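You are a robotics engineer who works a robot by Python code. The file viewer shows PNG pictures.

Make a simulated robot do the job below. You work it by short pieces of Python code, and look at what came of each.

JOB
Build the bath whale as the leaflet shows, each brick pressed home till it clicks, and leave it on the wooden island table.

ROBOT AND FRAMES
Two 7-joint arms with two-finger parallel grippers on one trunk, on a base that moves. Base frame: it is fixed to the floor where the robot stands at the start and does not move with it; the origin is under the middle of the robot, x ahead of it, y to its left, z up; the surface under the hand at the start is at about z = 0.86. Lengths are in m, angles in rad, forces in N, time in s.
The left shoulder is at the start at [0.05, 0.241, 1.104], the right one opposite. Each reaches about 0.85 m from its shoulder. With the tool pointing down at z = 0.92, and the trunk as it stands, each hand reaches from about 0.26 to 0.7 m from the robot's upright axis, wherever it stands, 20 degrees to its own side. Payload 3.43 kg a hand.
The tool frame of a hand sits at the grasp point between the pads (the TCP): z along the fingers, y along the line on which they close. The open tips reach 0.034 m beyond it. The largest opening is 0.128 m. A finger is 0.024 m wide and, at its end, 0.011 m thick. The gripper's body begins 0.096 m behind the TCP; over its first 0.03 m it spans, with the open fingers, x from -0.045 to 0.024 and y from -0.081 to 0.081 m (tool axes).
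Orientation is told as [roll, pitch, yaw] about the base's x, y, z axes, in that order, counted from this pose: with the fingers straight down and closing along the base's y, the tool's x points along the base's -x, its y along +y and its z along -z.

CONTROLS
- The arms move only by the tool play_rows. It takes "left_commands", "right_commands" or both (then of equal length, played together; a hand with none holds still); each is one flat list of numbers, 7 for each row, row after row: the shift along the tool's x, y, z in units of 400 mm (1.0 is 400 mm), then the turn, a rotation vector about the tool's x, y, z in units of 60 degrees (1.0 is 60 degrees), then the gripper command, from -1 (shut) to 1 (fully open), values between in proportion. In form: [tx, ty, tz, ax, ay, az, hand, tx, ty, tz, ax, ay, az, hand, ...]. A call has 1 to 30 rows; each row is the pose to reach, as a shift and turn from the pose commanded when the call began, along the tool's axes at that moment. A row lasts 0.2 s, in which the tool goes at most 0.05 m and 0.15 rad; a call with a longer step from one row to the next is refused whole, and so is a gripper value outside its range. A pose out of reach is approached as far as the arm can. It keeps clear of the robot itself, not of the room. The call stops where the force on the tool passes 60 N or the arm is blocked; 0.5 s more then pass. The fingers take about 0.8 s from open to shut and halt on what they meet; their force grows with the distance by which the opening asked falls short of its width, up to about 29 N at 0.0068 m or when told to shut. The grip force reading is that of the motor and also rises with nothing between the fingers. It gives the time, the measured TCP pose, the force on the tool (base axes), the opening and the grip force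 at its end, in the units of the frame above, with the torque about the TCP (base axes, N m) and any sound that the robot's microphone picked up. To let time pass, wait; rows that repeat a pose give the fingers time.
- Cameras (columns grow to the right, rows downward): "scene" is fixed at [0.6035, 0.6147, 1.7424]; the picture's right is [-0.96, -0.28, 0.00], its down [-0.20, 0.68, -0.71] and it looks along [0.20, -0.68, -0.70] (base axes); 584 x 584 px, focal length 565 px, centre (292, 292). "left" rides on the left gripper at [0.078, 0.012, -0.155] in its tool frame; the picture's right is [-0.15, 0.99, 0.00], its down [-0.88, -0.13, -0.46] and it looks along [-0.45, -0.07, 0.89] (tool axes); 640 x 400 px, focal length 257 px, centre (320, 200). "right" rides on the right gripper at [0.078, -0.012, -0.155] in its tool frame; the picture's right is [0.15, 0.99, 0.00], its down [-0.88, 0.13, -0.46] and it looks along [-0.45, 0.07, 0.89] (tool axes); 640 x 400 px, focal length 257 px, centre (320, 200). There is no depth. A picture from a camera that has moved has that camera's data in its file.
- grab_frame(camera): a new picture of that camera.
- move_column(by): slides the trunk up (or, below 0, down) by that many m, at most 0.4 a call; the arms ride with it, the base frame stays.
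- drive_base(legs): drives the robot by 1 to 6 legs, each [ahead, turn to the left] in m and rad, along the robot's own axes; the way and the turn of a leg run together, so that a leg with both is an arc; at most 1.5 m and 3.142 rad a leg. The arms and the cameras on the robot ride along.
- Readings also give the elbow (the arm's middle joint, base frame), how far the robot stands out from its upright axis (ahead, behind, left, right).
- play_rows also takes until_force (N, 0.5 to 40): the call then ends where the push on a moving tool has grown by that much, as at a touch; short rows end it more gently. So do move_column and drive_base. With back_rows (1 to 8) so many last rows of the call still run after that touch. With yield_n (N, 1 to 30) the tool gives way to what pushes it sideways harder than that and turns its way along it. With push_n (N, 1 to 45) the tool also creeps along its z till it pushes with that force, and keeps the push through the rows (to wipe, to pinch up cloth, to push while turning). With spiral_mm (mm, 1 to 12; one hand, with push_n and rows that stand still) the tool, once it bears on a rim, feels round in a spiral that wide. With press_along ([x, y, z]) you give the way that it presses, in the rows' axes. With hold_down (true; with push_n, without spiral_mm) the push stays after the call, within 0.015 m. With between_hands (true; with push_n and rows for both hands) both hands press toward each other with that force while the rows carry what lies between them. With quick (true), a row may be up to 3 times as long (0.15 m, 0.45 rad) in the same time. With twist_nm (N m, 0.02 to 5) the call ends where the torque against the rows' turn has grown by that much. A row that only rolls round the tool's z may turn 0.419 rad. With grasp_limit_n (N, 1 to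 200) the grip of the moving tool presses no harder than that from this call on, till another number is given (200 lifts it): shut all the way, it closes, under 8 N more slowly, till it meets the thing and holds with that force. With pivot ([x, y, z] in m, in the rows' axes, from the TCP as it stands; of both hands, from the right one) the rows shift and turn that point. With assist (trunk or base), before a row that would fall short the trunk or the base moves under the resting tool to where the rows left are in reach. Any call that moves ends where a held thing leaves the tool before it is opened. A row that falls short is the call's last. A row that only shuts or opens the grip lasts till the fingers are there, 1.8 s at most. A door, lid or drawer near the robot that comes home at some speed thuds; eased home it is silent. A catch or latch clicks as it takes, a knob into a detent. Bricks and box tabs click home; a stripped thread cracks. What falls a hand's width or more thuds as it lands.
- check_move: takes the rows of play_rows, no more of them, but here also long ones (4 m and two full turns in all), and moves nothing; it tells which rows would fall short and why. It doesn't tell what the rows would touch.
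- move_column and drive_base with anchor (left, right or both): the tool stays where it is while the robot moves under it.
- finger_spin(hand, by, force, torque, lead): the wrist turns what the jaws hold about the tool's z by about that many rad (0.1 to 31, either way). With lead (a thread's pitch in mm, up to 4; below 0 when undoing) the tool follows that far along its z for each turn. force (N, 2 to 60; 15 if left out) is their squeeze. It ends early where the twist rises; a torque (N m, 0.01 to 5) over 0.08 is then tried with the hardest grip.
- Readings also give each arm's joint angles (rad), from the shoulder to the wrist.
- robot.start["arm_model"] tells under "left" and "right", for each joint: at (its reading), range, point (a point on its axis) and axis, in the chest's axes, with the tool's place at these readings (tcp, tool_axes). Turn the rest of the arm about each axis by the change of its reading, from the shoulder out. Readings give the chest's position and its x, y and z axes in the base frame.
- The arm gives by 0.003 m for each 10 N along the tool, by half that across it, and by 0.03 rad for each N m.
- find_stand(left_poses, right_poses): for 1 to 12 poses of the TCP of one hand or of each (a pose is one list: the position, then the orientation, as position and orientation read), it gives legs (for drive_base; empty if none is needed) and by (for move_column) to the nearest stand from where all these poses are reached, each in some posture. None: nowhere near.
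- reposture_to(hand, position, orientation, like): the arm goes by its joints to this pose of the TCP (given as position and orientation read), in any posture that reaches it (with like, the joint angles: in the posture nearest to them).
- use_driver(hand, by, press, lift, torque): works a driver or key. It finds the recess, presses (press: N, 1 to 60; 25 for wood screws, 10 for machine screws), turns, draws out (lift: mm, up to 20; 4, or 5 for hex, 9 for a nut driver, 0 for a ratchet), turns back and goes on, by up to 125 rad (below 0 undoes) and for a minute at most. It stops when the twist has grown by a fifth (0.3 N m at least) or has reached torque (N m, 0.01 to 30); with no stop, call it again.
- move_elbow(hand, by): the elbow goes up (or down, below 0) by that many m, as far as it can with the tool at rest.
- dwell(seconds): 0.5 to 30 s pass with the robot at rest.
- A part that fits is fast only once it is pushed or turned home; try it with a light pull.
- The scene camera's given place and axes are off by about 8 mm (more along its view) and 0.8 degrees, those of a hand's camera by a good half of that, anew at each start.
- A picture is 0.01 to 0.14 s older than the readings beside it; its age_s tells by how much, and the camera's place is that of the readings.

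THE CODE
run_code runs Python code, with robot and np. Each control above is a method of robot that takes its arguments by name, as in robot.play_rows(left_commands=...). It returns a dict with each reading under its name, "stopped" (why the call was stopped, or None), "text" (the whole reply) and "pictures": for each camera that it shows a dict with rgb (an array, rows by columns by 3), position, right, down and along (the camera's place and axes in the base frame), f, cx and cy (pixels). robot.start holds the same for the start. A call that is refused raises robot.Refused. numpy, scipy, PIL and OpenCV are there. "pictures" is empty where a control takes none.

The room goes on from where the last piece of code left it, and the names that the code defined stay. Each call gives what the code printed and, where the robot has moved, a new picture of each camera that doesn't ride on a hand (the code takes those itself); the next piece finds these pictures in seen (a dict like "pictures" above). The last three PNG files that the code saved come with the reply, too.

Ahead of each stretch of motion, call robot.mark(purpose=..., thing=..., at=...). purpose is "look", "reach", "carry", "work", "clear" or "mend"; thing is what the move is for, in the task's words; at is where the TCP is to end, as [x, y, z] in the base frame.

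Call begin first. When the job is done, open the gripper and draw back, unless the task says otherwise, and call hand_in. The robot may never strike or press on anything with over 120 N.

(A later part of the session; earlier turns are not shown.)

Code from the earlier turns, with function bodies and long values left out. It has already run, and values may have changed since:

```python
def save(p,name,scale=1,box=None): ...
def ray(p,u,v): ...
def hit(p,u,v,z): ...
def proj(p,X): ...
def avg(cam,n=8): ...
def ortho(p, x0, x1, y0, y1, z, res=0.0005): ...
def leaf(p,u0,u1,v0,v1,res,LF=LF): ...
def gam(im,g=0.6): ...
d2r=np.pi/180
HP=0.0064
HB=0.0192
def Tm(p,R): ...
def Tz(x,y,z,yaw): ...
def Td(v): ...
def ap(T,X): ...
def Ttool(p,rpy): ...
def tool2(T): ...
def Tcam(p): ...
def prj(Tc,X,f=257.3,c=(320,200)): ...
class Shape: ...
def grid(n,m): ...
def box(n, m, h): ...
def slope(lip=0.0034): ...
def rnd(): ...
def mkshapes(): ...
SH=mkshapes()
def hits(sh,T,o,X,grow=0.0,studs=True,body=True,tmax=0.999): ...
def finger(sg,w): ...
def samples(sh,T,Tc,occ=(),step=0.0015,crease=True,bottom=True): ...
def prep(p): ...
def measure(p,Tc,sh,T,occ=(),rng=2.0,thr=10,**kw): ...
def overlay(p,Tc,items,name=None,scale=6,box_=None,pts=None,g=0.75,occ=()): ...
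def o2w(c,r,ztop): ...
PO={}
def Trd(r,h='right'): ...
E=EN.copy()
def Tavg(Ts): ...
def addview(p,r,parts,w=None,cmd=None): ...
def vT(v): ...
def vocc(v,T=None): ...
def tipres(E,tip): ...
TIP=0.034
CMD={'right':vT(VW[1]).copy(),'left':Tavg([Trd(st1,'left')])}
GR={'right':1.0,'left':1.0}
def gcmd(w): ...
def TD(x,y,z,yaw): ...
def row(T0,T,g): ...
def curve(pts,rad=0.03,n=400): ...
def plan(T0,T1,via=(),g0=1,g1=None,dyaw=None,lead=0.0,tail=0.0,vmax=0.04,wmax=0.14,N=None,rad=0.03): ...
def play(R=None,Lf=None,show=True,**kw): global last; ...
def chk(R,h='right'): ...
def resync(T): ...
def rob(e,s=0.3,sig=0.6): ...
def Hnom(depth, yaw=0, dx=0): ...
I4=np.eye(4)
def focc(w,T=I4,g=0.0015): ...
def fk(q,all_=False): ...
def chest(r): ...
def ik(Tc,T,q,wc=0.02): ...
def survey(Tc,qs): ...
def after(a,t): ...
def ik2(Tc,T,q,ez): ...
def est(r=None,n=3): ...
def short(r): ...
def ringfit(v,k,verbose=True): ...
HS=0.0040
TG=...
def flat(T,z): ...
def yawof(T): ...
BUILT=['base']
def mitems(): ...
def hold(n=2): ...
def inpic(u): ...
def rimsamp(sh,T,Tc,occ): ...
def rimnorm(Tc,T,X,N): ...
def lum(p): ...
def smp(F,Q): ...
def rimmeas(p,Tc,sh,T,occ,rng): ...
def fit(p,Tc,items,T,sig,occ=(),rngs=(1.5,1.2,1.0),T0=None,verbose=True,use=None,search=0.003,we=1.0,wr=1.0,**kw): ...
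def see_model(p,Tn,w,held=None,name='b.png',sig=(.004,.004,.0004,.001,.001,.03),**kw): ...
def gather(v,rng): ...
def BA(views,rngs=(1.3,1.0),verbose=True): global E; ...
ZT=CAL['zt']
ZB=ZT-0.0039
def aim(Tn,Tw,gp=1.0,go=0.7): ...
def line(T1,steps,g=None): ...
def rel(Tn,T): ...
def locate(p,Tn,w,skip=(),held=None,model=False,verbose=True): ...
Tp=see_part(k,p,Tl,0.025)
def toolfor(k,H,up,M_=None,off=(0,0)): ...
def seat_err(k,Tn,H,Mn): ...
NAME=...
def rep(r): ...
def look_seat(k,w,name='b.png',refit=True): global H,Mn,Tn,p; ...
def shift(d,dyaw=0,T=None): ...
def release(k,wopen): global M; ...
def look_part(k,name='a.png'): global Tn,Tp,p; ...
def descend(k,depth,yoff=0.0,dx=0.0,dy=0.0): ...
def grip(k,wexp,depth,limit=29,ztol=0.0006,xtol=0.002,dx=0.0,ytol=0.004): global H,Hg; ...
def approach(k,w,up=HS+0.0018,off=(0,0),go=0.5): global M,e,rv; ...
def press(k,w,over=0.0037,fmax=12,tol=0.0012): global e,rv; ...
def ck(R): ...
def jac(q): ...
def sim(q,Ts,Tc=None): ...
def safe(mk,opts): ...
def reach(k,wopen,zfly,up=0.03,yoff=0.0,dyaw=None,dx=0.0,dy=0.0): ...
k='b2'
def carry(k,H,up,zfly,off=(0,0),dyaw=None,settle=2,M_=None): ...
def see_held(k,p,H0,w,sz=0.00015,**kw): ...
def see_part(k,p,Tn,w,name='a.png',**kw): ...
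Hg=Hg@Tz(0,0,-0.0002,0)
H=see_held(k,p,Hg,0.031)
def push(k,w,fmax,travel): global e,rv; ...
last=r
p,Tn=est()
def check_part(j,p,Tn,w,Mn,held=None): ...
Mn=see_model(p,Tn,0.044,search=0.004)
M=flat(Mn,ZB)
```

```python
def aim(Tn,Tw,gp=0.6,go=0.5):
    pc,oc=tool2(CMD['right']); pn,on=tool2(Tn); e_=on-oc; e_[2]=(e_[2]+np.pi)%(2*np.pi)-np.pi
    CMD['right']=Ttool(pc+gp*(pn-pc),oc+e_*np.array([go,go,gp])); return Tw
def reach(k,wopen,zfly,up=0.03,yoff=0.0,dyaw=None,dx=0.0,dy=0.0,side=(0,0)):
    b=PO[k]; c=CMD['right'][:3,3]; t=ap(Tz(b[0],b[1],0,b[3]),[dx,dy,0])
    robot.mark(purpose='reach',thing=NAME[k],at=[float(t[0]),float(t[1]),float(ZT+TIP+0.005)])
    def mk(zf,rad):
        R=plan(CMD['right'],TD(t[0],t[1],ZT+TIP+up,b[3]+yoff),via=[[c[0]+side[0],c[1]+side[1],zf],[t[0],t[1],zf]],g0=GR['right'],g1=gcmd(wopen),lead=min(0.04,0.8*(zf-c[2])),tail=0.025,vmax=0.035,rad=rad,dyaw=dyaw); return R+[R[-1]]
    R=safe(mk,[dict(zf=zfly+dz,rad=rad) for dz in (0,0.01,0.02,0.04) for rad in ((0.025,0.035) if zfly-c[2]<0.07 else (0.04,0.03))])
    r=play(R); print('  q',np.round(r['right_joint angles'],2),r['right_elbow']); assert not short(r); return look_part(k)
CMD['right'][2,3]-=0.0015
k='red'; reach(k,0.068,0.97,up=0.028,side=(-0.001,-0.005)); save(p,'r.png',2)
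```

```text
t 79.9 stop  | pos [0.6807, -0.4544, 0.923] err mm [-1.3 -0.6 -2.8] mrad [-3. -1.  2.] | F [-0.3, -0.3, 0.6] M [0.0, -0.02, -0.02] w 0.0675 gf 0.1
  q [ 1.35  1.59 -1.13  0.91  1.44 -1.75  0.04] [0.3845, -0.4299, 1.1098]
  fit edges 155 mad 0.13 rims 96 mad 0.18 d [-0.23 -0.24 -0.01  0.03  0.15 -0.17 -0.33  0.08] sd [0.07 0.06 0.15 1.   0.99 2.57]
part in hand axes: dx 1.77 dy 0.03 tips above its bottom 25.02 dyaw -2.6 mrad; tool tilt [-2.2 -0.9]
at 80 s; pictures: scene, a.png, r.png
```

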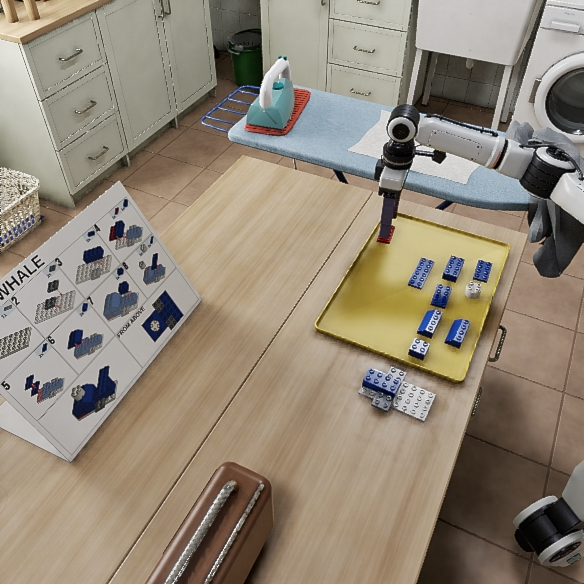

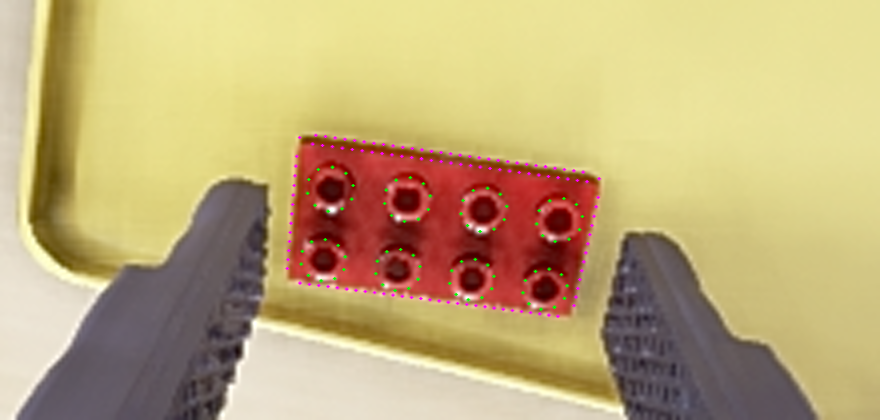

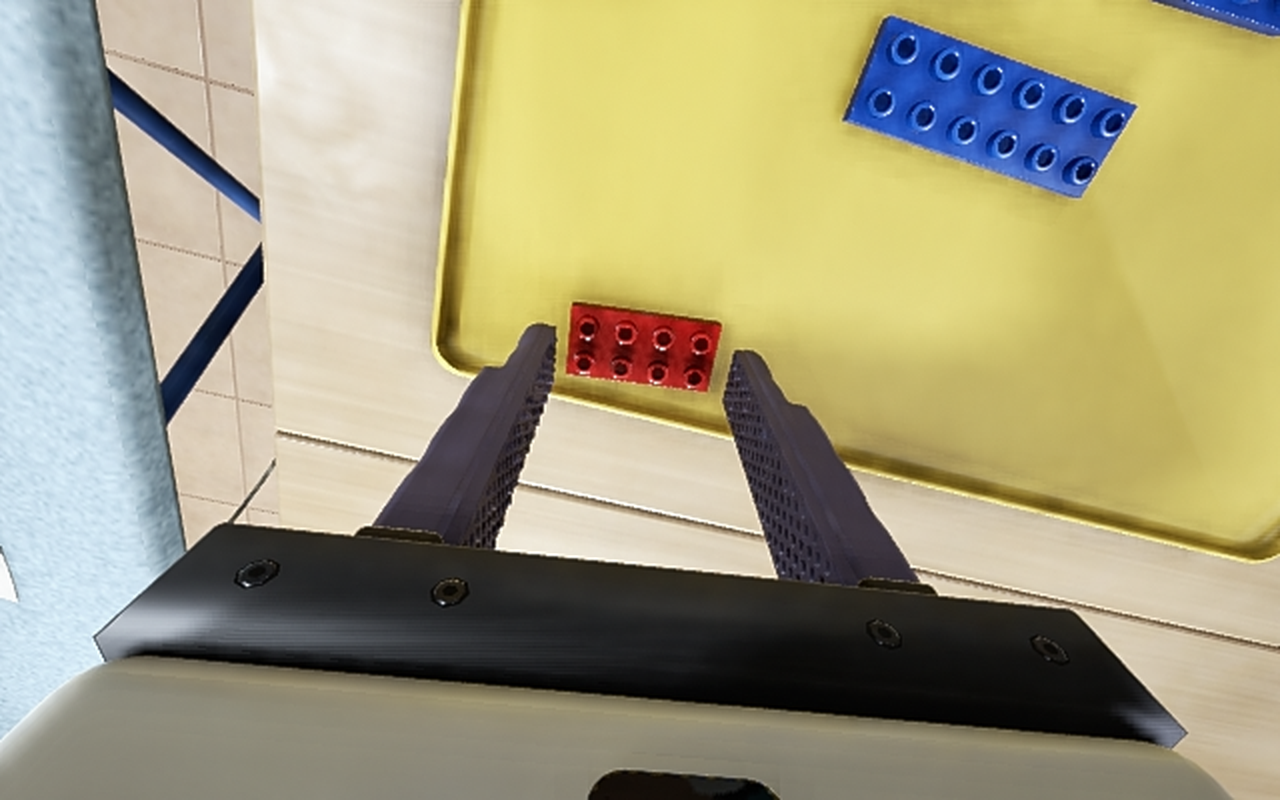

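```python
def descend(k,depth,yoff=0.0,dx=0.0,dy=0.0,gp=0.7):
    t=ap(Tp,[dx,dy,0]); Tw=TD(t[0],t[1],ZT+TIP+depth,yawof(Tp)+yoff); aim(Tn,Tw,gp,0.5)
    L=CMD['right'][2,3]-Tw[2,3]; n=max(3,int(np.ceil(L/0.005)))
    R=line(Tw,list((np.arange(n)+1)/n*(1-0.0015/L))+[1,1]); tx=ck(R); assert tx.startswith('every row'),tx
    r=play(R,until_force=3)
    if short(r): resync(Trd(r))
    look_part(k); assert not short(r),'stopped'
descend(k,HP+0.0008,gp=0.85); print(np.round(last['right_joint angles'],2))
```

```text
t 81.2 stop  | pos [0.6818, -0.4537, 0.9064] err mm [0.  0.3 1.4] mrad [-1. -1.  3.] | F [-0.7, 0.8, -0.6] M [0.0, 0.0, -0.01] w 0.0675 gf 0.1
  fit edges 155 mad 0.14 rims 96 mad 0.19 d [-0.2  -0.27 -0.   -0.01  0.15  1.2  -0.35  0.1 ] sd [0.07 0.06 0.14 1.   0.99 2.46]
part in hand axes: dx -0.25 dy -0.69 tips above its bottom 8.05 dyaw -1.4 mrad; tool tilt [-1.2 -0.9]
[ 1.31  1.6  -1.16  0.91  1.48 -1.69  0.04]
at 81 s; pictures: scene, a.png
```

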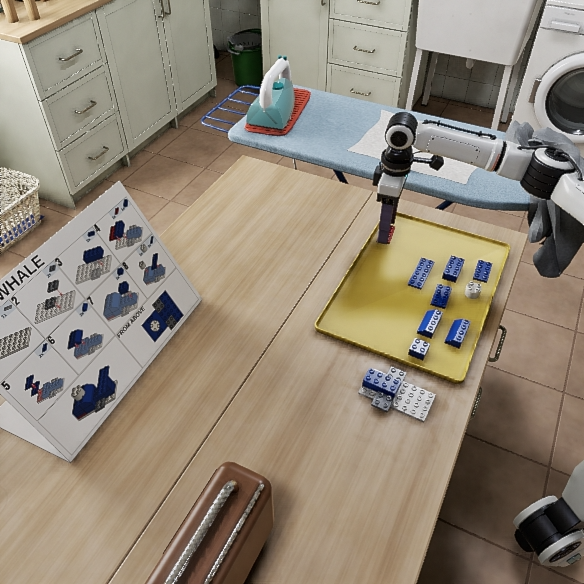

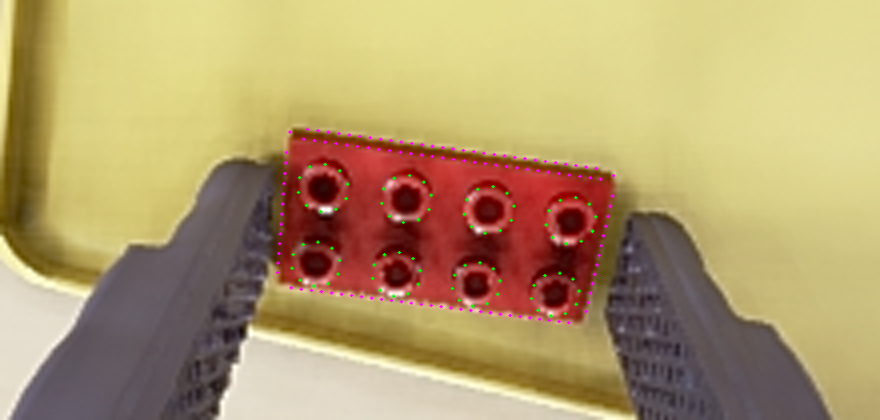

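```python
grip(k,0.0567,HP+0.0008,limit=200)
assert H[2,3]-TIP<0.0086,H[2,3]
r=carry(k,H,HS+0.007,0.96)
e,rv=look_seat(k,0.0567)
```

```text
t 82.6 stop  | pos [0.6817, -0.4537, 0.9065] err mm [-0.1  0.3  2.1] mrad [-3. -1.  3.] | F [0.6, 0.2, -0.1] M [0.0, 0.01, -0.01] w 0.0565 gf 28.9
  fit edges 119 mad 0.13 rims 96 mad 0.18 d [-0.08  0.42 -0.02  0.    0.18 -0.22 -0.36  0.08] sd [0.07 0.08 0.15 1.   0.99 2.57]
part in hand axes: dx -0.12 dy 0.01 tips above its bottom 8.22 dyaw -2.9 mrad; tool tilt [-2.2 -0.8]
t 86.9 stop  | pos [0.5382, 0.0051, 0.92] err mm [-0.7  0.4  0.5] mrad [2. 0. 3.] | F [0.0, -0.5, -0.9] M [-0.02, 0.0, 0.02] w 0.0565 gf 29.1
  q [ 1.44  1.02 -1.23  1.78  1.55 -1.81  1.65] [0.48, -0.2829, 1.0841]
  fit edges 111 mad 0.18 rims 96 mad 0.20 d [ 0.01  0.   -0.03 -0.1   5.65  0.18 -0.31  0.1 ] sd [0.08 0.08 0.15 2.91 5.08 2.53]
  fit edges 256 mad 0.19 rims 240 mad 0.10 d [-0.11 -0.22 -0.45  0.14  0.28  3.48 -0.1  -0.11] sd [0.13 0.06 0.19 0.95 0.96 1.5 ]
  seat error (model axes) mm [-0.41 -0.33 11.65] mrad [ 3.5  6.7 -1.5]
at 87 s; pictures: scene, a.png, b.png
```

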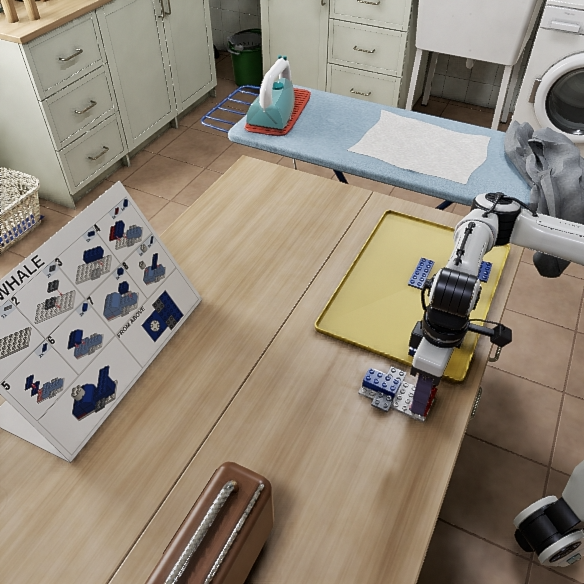

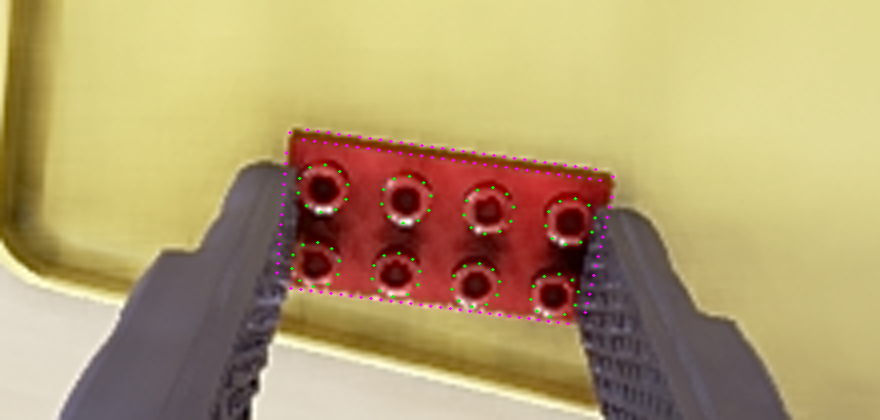

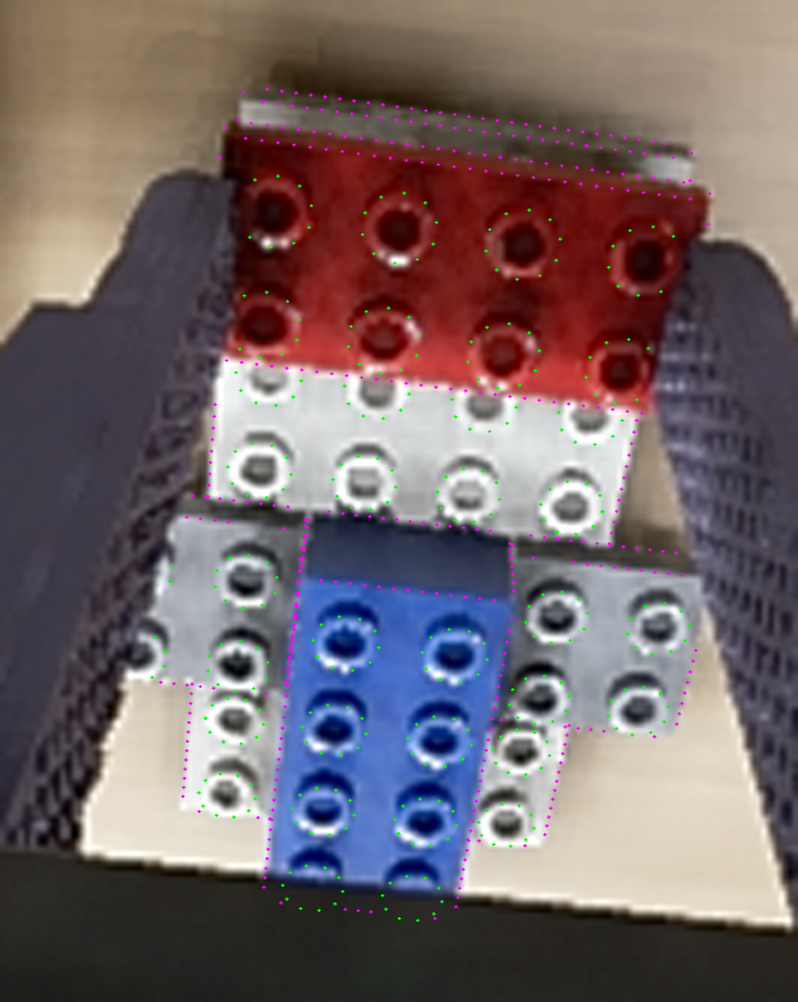

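```python
def engage(k,w,up=0.0018,tol=0.0010):
    global e,rv
    assert np.hypot(e[0],e[1])<tol and abs(rv[2])<0.015,'not lined up'
    robot.mark(purpose='work',thing=NAME[k],at=[float(x) for x in toolfor(k,H,0)[:3,3]])
    L=e[2]-up; zs=np.r_[0.0006,np.linspace(0.0006,L,max(2,int(np.ceil(L/0.0012))))[1:],L]
    r=play([(shift([-e[0],-e[1],-z],-rv[2]),-1) for z in zs],until_force=8)
    if short(r): resync(Trd(r))
    e,rv=look_seat(k,w); return r
approach(k,0.0567)
r=engage(k,0.0567)
```

```text
t 88.3 stop  | pos [0.54, 0.0058, 0.9155] err mm [1.3 1.5 1.6] mrad [ 0.  0. -0.] | F [-0.2, -0.2, 1.3] M [0.03, -0.01, 0.01] w 0.0565 gf 28.6
  fit edges 108 mad 0.18 rims 96 mad 0.19 d [ 0.02  0.02 -0.03 -0.15  5.44  0.94 -0.28  0.11] sd [0.08 0.08 0.15 2.91 5.09 2.56]
  fit edges 259 mad 0.16 rims 237 mad 0.11 d [ 0.4   0.6  -0.16 -0.04  0.14  0.12 -0.04 -0.11] sd [0.12 0.05 0.19 0.95 0.95 1.45]
  seat error (model axes) mm [1.14 0.46 6.96] mrad [ 1.9  5.1 -0.6]
Traceback (most recent call last):
  File "code56", line 11, in <module>
    r=engage(k,0.0567)
  File "code56", line 4, in engage
    assert np.hypot(e[0],e[1])<tol and abs(rv[2])<0.015,'not lined up'
           ^^^^^^^^^^^^^^^^^^^^^^^^^^^^^^^^^^^^^^^^^^^^
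AssertionError: not lined up
at 88 s; pictures: scene, b.png
```

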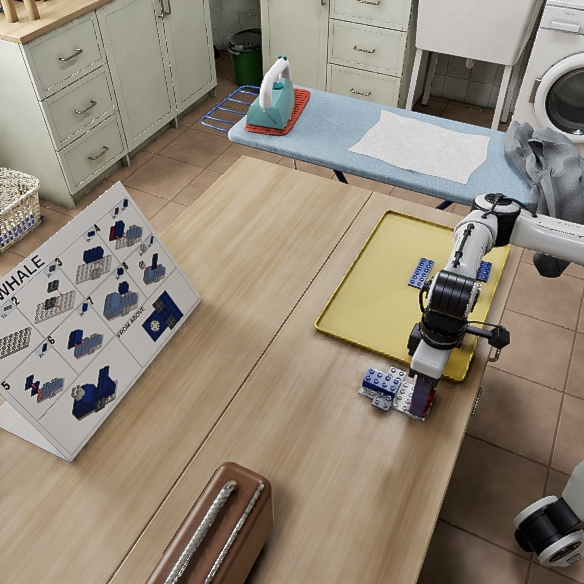

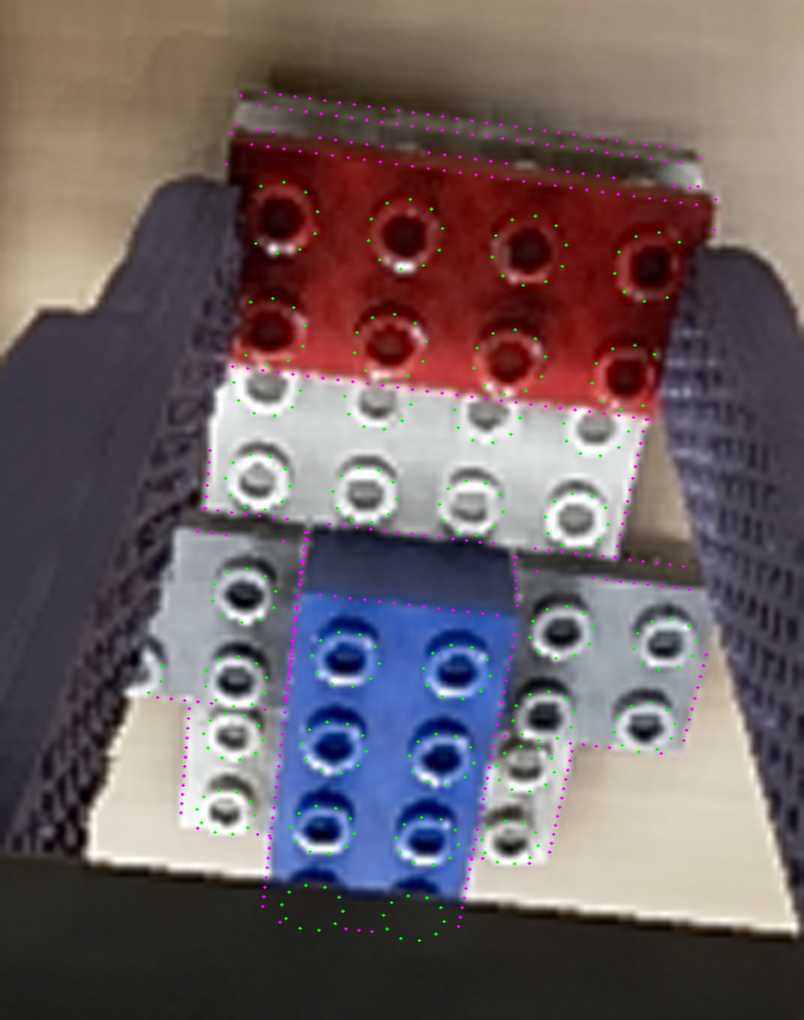

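```python
def trim(k,w,up,gain=0.85):
    global e,rv
    L=e[2]-up
    r=play([(shift([-gain*e[0]*min(1,2*f),-gain*e[1]*min(1,2*f),-L*f],-rv[2]*gain),-1) for f in (0.4,0.8,1,1)],until_force=4)
    if short(r): resync(Trd(r))
    e,rv=look_seat(k,w); return r
trim(k,0.0567,HS+0.0009)
r=engage(k,0.0567)
```

```text
t 89.3 stop  | pos [0.539, 0.0055, 0.9118] err mm [ 1.3  1.4 -0. ] mrad [ 0.  0. -1.] | F [-1.2, -0.6, 0.5] M [0.01, -0.02, -0.01] w 0.0565 gf 29.0
  fit edges 91 mad 0.14 rims 96 mad 0.19 d [ 0.05  0.02 -0.03 -0.03  3.76 -0.05 -0.38  0.1 ] sd [0.08 0.08 0.15 2.92 5.2  2.71]
  fit edges 212 mad 0.16 rims 215 mad 0.12 d [ 0.28  0.38 -0.85 -0.15  0.42  0.33 -0.14 -0.12] sd [0.15 0.05 0.23 0.95 0.97 1.51]
  seat error (model axes) mm [0.23 0.11 3.46] mrad [ 2.6  3.7 -1.5]
t 90.1 stop  | pos [0.539, 0.0055, 0.9114] err mm [1.5 1.4 1.2] mrad [ 0. -2. -2.] | F [1.0, -0.7, 5.5] M [-0.03, 0.01, 0.0] w 0.0565 gf 28.8
  fit edges 93 mad 0.16 rims 96 mad 0.18 d [ 0.05  0.02 -0.03 -0.16  3.9  -0.44 -0.39  0.1 ] sd [0.09 0.08 0.15 2.92 5.21 2.73]
  fit edges 211 mad 0.17 rims 252 mad 0.11 d [ 0.26  0.38 -0.84 -0.17  0.26  0.42 -0.15 -0.09] sd [0.15 0.05 0.22 0.95 0.96 1.37]
  seat error (model axes) mm [0.24 0.12 3.08] mrad [ 2.5  2.6 -1.9]
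at 90 s; pictures: scene, b.png
```

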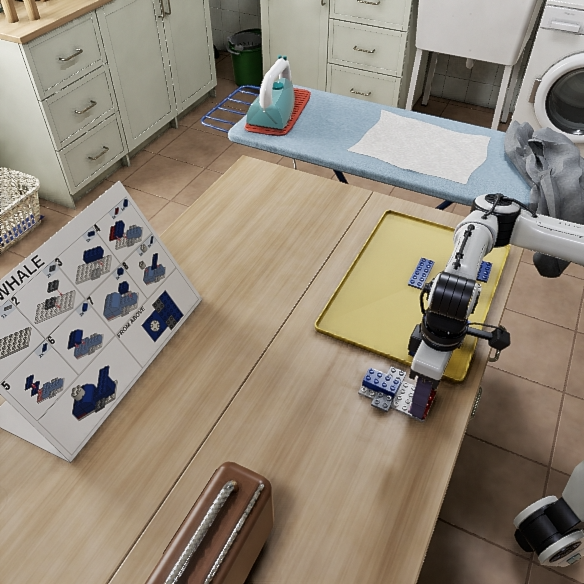

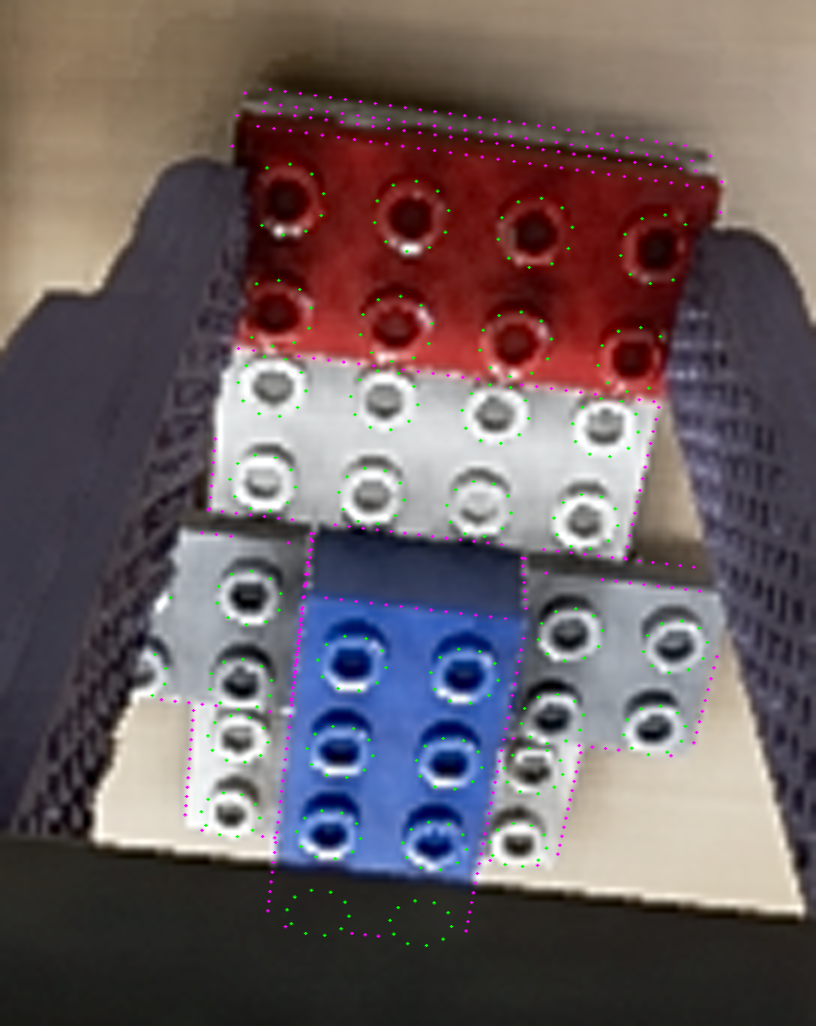

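```python
def home(k,w,F=36,n=8):
    global e,rv,H
    assert np.hypot(e[0],e[1])<0.0007 and e[2]<0.0037,'not engaged'
    r=play(hold(n),push_n=F); click='click' in str(r.get('heard',''))
    return click,r
def relieve():
    F=last['right_ft_force'][2]; n=0
    while F>1.8 and n<3:
        d=F/2.1e3 if F>15 else F/1.5e3
        r=play([(shift([0,0,d*f]),-1) for f in ((0.5,0.85,1) if F>15 else (1,1))]); F=r['right_ft_force'][2]; n+=1
    CMD['right'][2,3]=last['right_position'][2]-max(F,0)/1.5e3-0.0006
def look_home(k,w):
    global H,Mn,Tn,p,e,rv
    p,Tn=est(); H=see_held(k,p,Hg,w,sz=0.002); Mn=see_model(p,Tn,w,held=(k,H),search=0.004); e,rv=seat_err(k,Tn,H,Mn)
click,r=home(k,0.0567); print('CLICK',click)
relieve(); look_home(k,0.0567)
```

```text
t 91.9 stop  | pos [0.5385, 0.005, 0.9063] err mm [ 1.   0.9 -3.9] mrad [ 4. -9. -6.] | F [-1.0, -4.5, 37.2] M [-0.37, 0.14, 0.02] w 0.0565 gf 28.5
    {'heard': 'click'}
CLICK True
t 92.9 stop  | pos [0.5377, 0.0057, 0.9064] err mm [  0.2   1.6 -21.5] mrad [ 2. -5. -6.] | F [0.7, -0.3, 2.9] M [-0.01, -0.15, -0.01] w 0.0565 gf 28.9
t 93.4 stop  | pos [0.5376, 0.0056, 0.9065] err mm [  0.1   1.5 -23.3] mrad [ 2. -3. -6.] | F [0.3, 0.2, 0.8] M [0.03, -0.07, 0.0] w 0.0565 gf 29.2
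  fit edges 98 mad 0.13 rims 96 mad 0.17 d [ 0.36 -0.01  1.4  -0.3   3.37  2.02 -0.27  0.12] sd [0.25 0.09 0.6  2.92 5.17 2.67]
  fit edges 195 mad 0.17 rims 240 mad 0.11 d [-0.43  1.17 -0.13  0.02  0.1  -0.99 -0.13 -0.11] sd [0.15 0.05 0.22 0.95 0.97 1.48]
  seat error (model axes) mm [ 0.22  0.11 -0.49] mrad [ 3.8  1.8 -0.4]
at 93 s; pictures: scene, b.png
```

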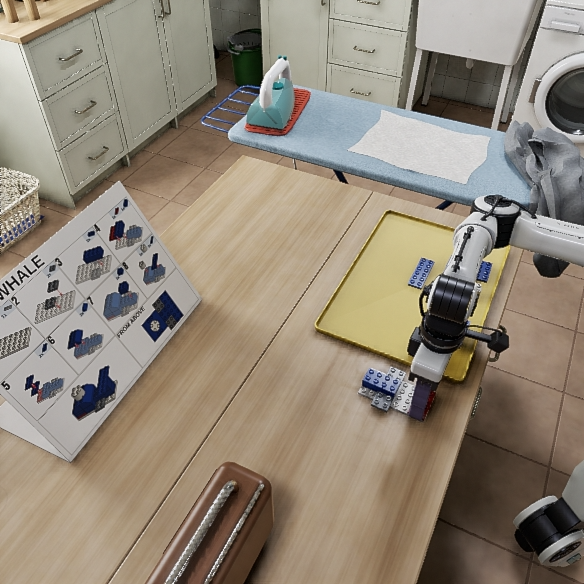

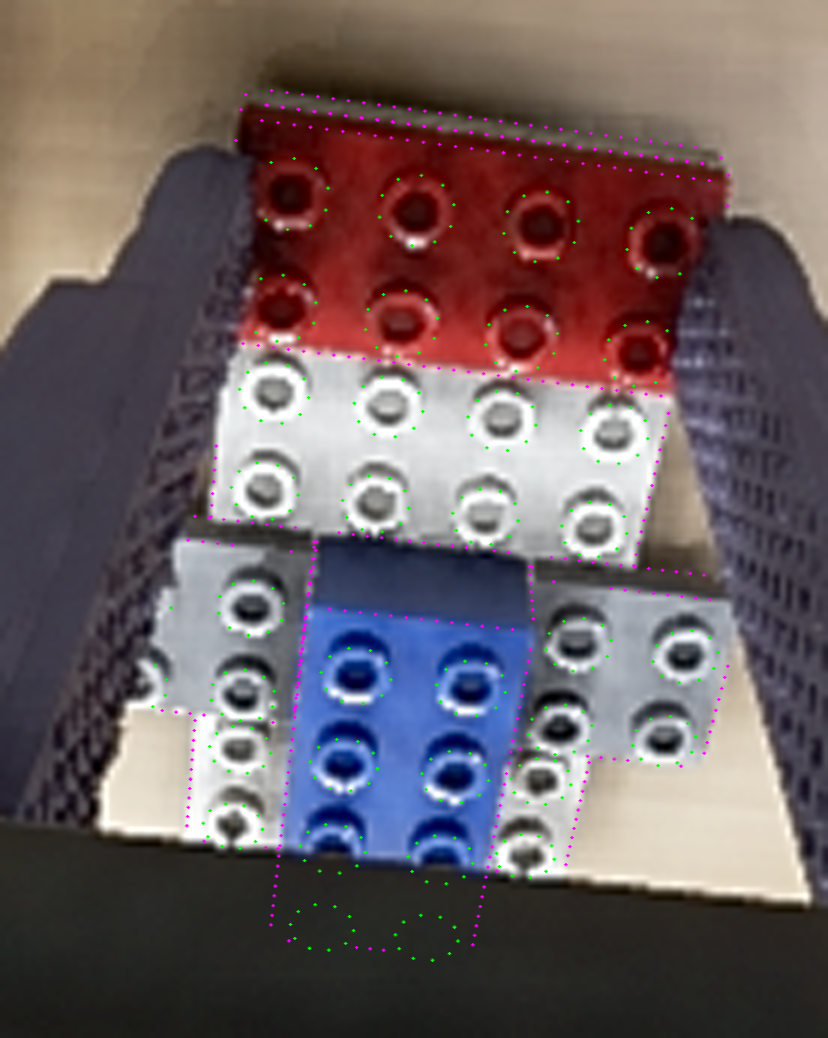

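```python
def release(k,wopen,rise=0.0012):
    global M
    M=flat(Mn,ZB); BUILT.append(k); T0=shift([0,0,rise]); c=T0[:3,3]
    robot.mark(purpose='clear',thing=NAME[k],at=[float(c[0]),float(c[1]),float(c[2]+0.04)])
    r=play([(T0,gcmd(wopen)),(T0,gcmd(wopen))]); assert abs(r['right_grip_width']-wopen)<0.003,r['right_grip_width']
def after_release(k):
    global M,Mn,p,Tn
    w=last['right_grip_width']; p,Tn=est(); Mn=see_model(p,Tn,w,search=0.005); M=flat(Mn,ZB); check_part(k,p,Tn,w,Mn)
release(k,0.068); after_release(k)
k='b1'; reach(k,0.067,0.965,up=0.036); save(p,'r.png',2)
```

```text
t 94.2 stop  | pos [0.5388, 0.005, 0.9077] err mm [1.3 0.9 1.1] mrad [ 2. -3. -6.] | F [0.0, 0.4, 0.3] M [-0.02, 0.0, 0.01] w 0.0674 gf 0.1
  fit edges 355 mad 0.16 rims 347 mad 0.18 d [ 0.76 -0.26 -0.34  0.1   0.07  0.46 -0.15 -0.01] sd [0.1  0.04 0.17 0.93 0.94 0.89]
red  fit edges 105 mad 0.19 rims 96 mad 0.18 d [ 0.01  0.04  0.06  0.1   0.3  -1.08 -0.33  0.17] sd [0.21 0.07 0.53 1.97 1.97 3.1 ]
t 97.6 stop  | pos [0.5168, -0.3671, 0.9361] err mm [ 1.  -0.4  2.3] mrad [ 3. -3. -8.] | F [0.5, -0.3, 0.1] M [-0.01, -0.01, 0.0] w 0.0674 gf 0.0
  q [ 1.4   2.1  -1.27  1.92  1.7  -1.68  0.71] [0.2489, -0.4991, 1.1324]
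  fit edges 173 mad 0.11 rims 96 mad 0.13 d [-0.07  0.02 -0.03  0.    0.45 -0.4  -0.29  0.07] sd [0.07 0.06 0.14 0.99 0.99 2.63]
part in hand axes: dx 0.08 dy -0.27 tips above its bottom 37.89 dyaw 5.7 mrad; tool tilt [ 1.9 -2.9]
at 98 s; pictures: scene, b.png, a.png, r.png
```

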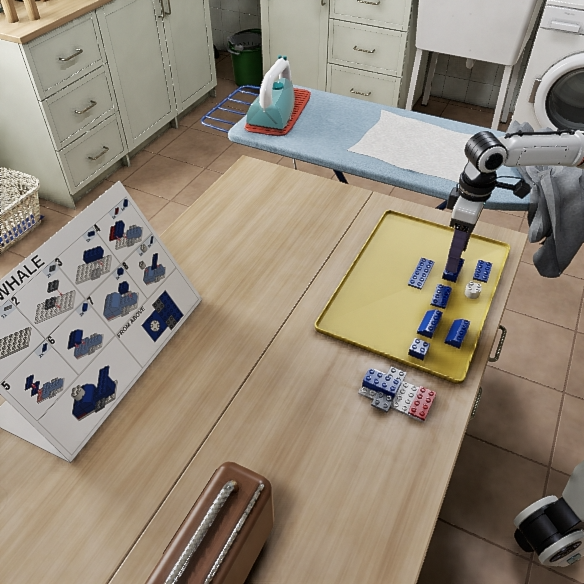

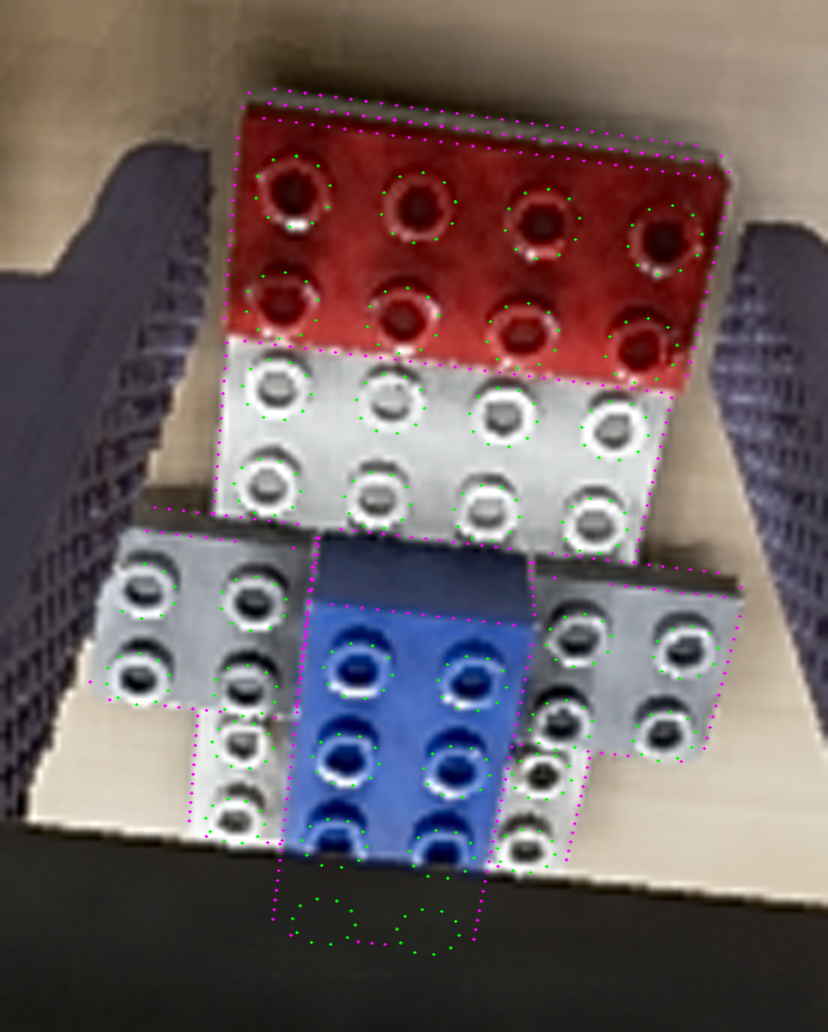

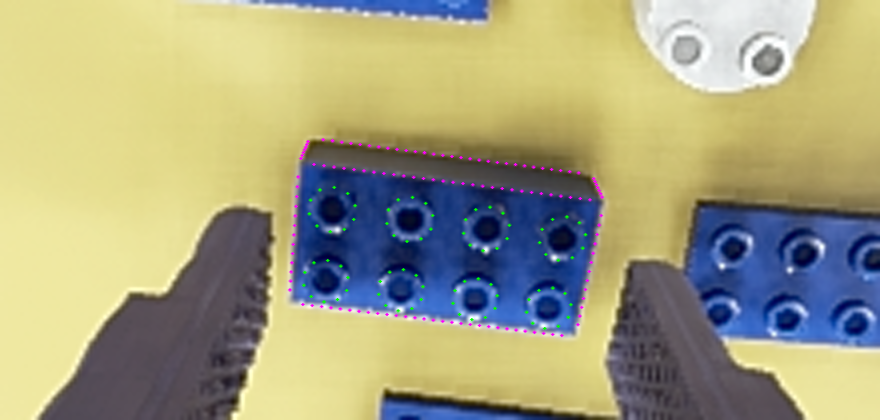

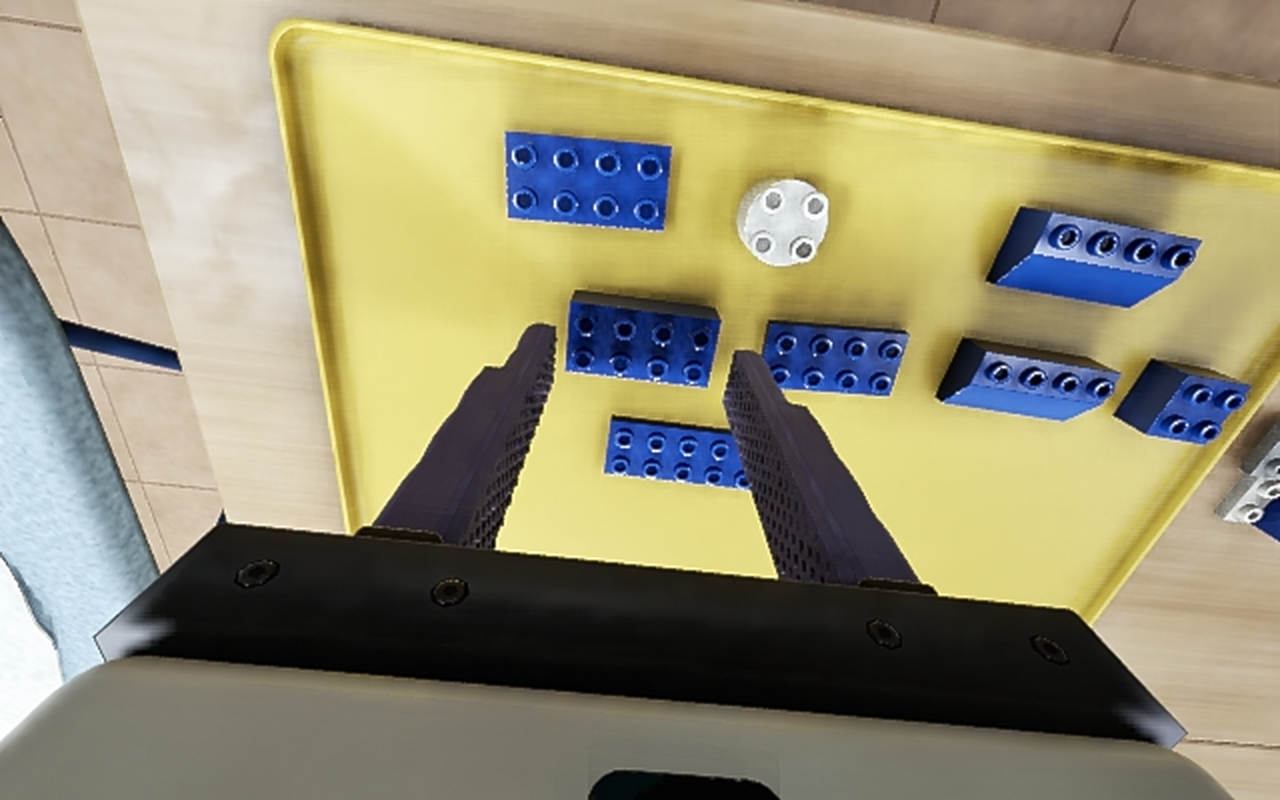

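```python
descend(k,HB+0.0006,gp=0.7)
```

```text
t 99.0 stop  | pos [0.5159, -0.3657, 0.9183] err mm [0.2 1.  0.7] mrad [ 3. -7.  4.] | F [-0.6, -0.3, 0.0] M [-0.01, 0.01, -0.01] w 0.0674 gf 0.0
  fit edges 173 mad 0.12 rims 96 mad 0.11 d [-0.07  0.08 -0.04 -0.01  0.47 -0.34 -0.31  0.1 ] sd [0.07 0.05 0.14 0.99 0.98 2.56]
part in hand axes: dx 0.66 dy -1.08 tips above its bottom 20.60 dyaw -3.0 mrad; tool tilt [ 1.4 -5. ]
at 99 s; pictures: scene, a.png
```

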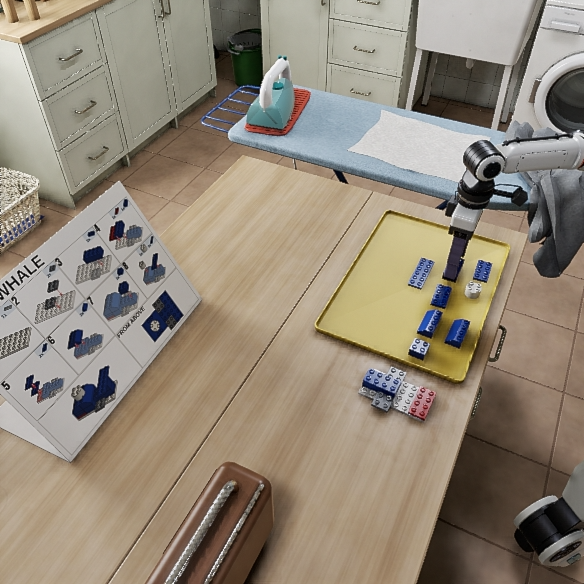

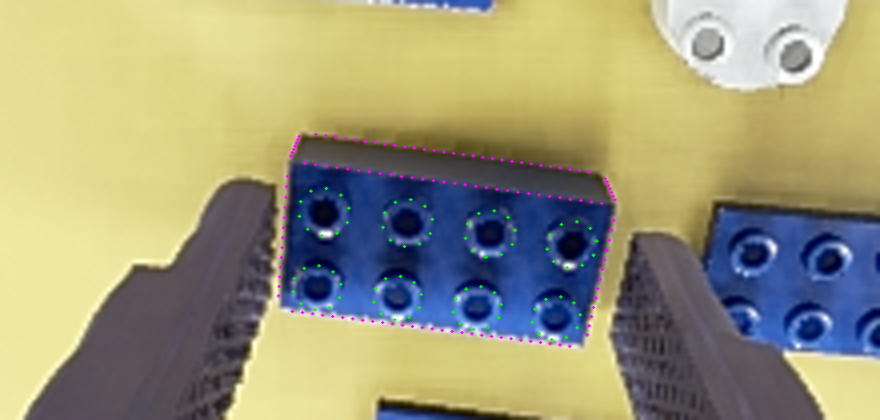

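```python
grip(k,0.0567,HB+0.0007,limit=200)
assert HB<H[2,3]-TIP<HB+0.0022,H[2,3]
r=carry(k,H,0.027,0.975,off=(-0.002,0))
e,rv=look_seat(k,0.0567)
```

```text
t 100.2 stop  | pos [0.5162, -0.3652, 0.9165] err mm [ 0.5  1.5 -0.6] mrad [-3.  3.  1.] | F [-0.1, -0.9, 0.2] M [-0.01, 0.02, -0.02] w 0.0567 gf 28.9
  fit edges 137 mad 0.20 rims 95 mad 0.18 d [-0.05  1.54 -0.02 -0.05  0.54  3.02 -0.25  0.08] sd [0.07 0.07 0.14 0.99 0.99 2.73]
part in hand axes: dx -0.29 dy 0.01 tips above its bottom 19.94 dyaw 0.8 mrad; tool tilt [-2.   2.6]
t 103.7 stop  | pos [0.567, 0.0003, 0.9471] err mm [-1.6  1.5 -0.1] mrad [ 2. -1. -1.] | F [-0.1, -0.5, -0.2] M [0.04, 0.02, 0.01] w 0.0567 gf 29.4
  q [ 1.58  1.01 -1.32  1.66  1.6  -1.82  1.55] [0.4796, -0.2779, 1.1093]
  fit edges 134 mad 0.17 rims 93 mad 0.16 d [ 0.14  0.01  0.02 -0.39 -1.27  0.51 -0.07  0.08] sd [0.1  0.08 0.14 2.81 4.19 2.52]
  fit edges 246 mad 0.23 rims 240 mad 0.15 d [-1.48 -0.19 -0.32 -0.05  0.1  -1.34 -0.21  0.05] sd [0.09 0.05 0.2  0.97 0.96 0.91]
  seat error (model axes) mm [-2.17  0.49 27.1 ] mrad [ 4.  -3.   1.9]
at 104 s; pictures: scene, a.png, b.png
```

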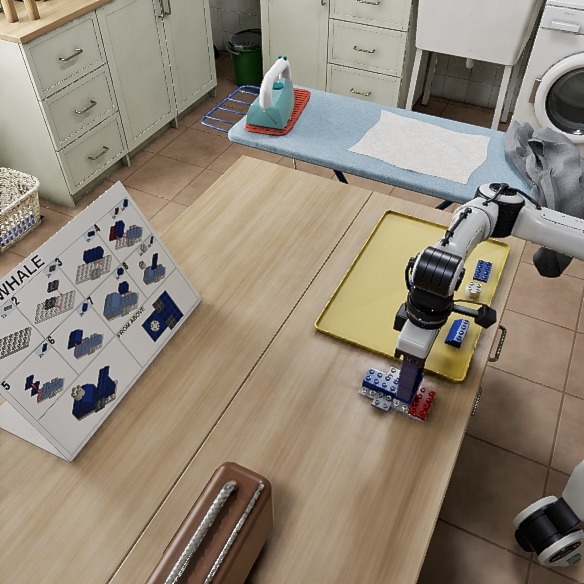

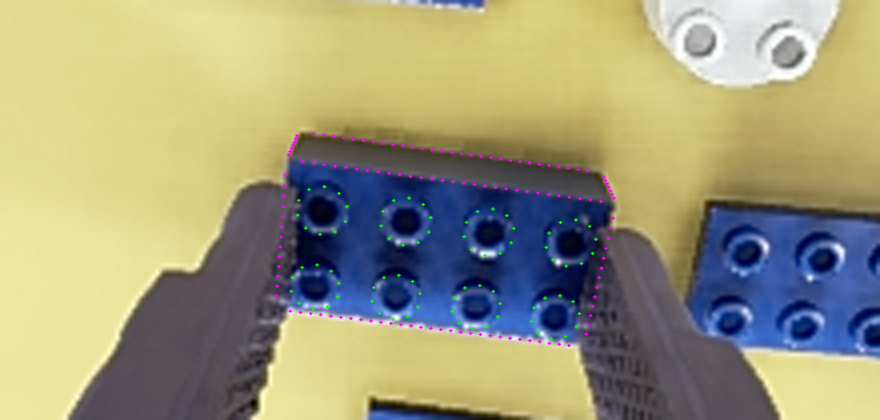

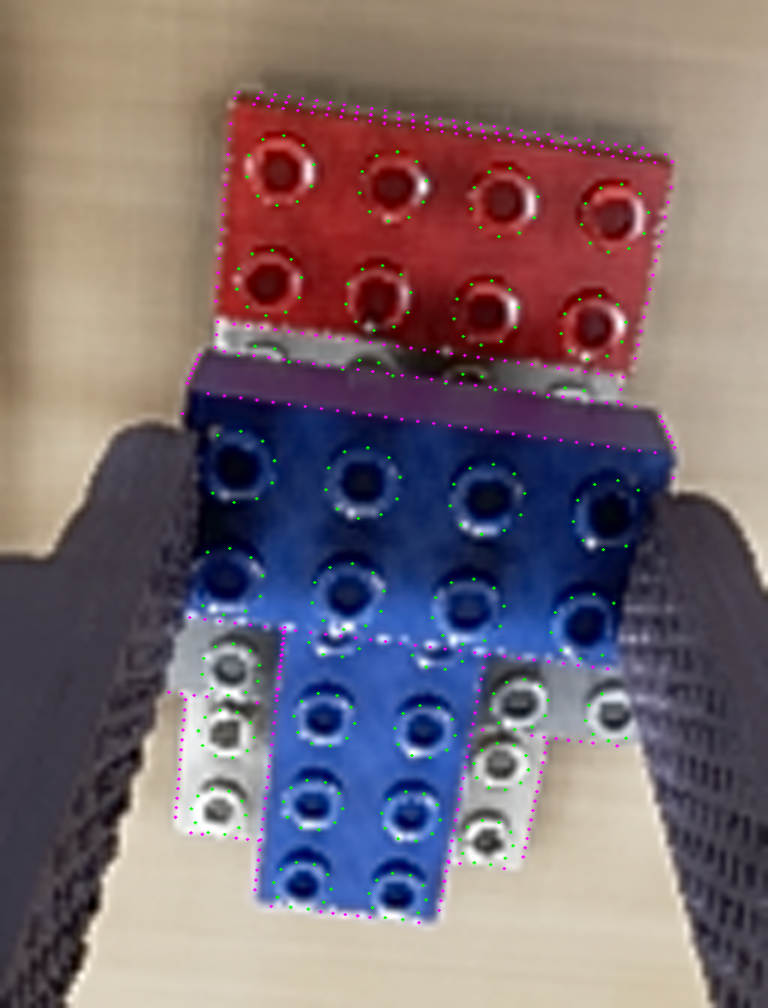

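```python
approach(k,0.0567,up=0.0118,off=(-0.0018,0))
trim(k,0.0567,0.0080,gain=0.9)
```

```text
t 105.3 stop  | pos [0.5669, -0.0019, 0.9323] err mm [-0.2 -0.8  0.6] mrad [ 2. -1.  1.] | F [-0.8, -0.5, 0.3] M [-0.01, 0.0, -0.01] w 0.0567 gf 29.1
  fit edges 129 mad 0.19 rims 93 mad 0.16 d [ 0.16  0.01  0.01 -0.43 -2.09  0.82 -0.12  0.07] sd [0.11 0.08 0.14 2.8  4.42 2.62]
  fit edges 210 mad 0.20 rims 261 mad 0.16 d [ 0.75 -0.34 -0.43  0.03 -0.   -1.76 -0.17  0.05] sd [0.09 0.05 0.18 0.97 0.95 0.9 ]
  seat error (model axes) mm [-1.9  -0.34 12.59] mrad [ 3.5 -5.4  3.2]
t 106.3 stop  | pos [0.5682, -0.0013, 0.9269] err mm [-0.7 -0.1 -0.2] mrad [ 2. -1.  3.] | F [0.9, 0.3, 0.1] M [-0.01, -0.02, 0.01] w 0.0567 gf 28.9
  fit edges 125 mad 0.19 rims 94 mad 0.17 d [ 0.19  0.01  0.01 -0.49 -1.63  0.71 -0.08  0.06] sd [0.11 0.08 0.14 2.8  4.37 2.59]
  fit edges 216 mad 0.21 rims 260 mad 0.21 d [ 0.31 -0.22 -0.79  0.06  0.1  -0.6  -0.16  0.04] sd [0.08 0.04 0.17 0.97 0.95 0.87]
  seat error (model axes) mm [-0.8   0.31  7.27] mrad [ 3.9 -4.1  2.6]
at 106 s; pictures: scene, b.png
```

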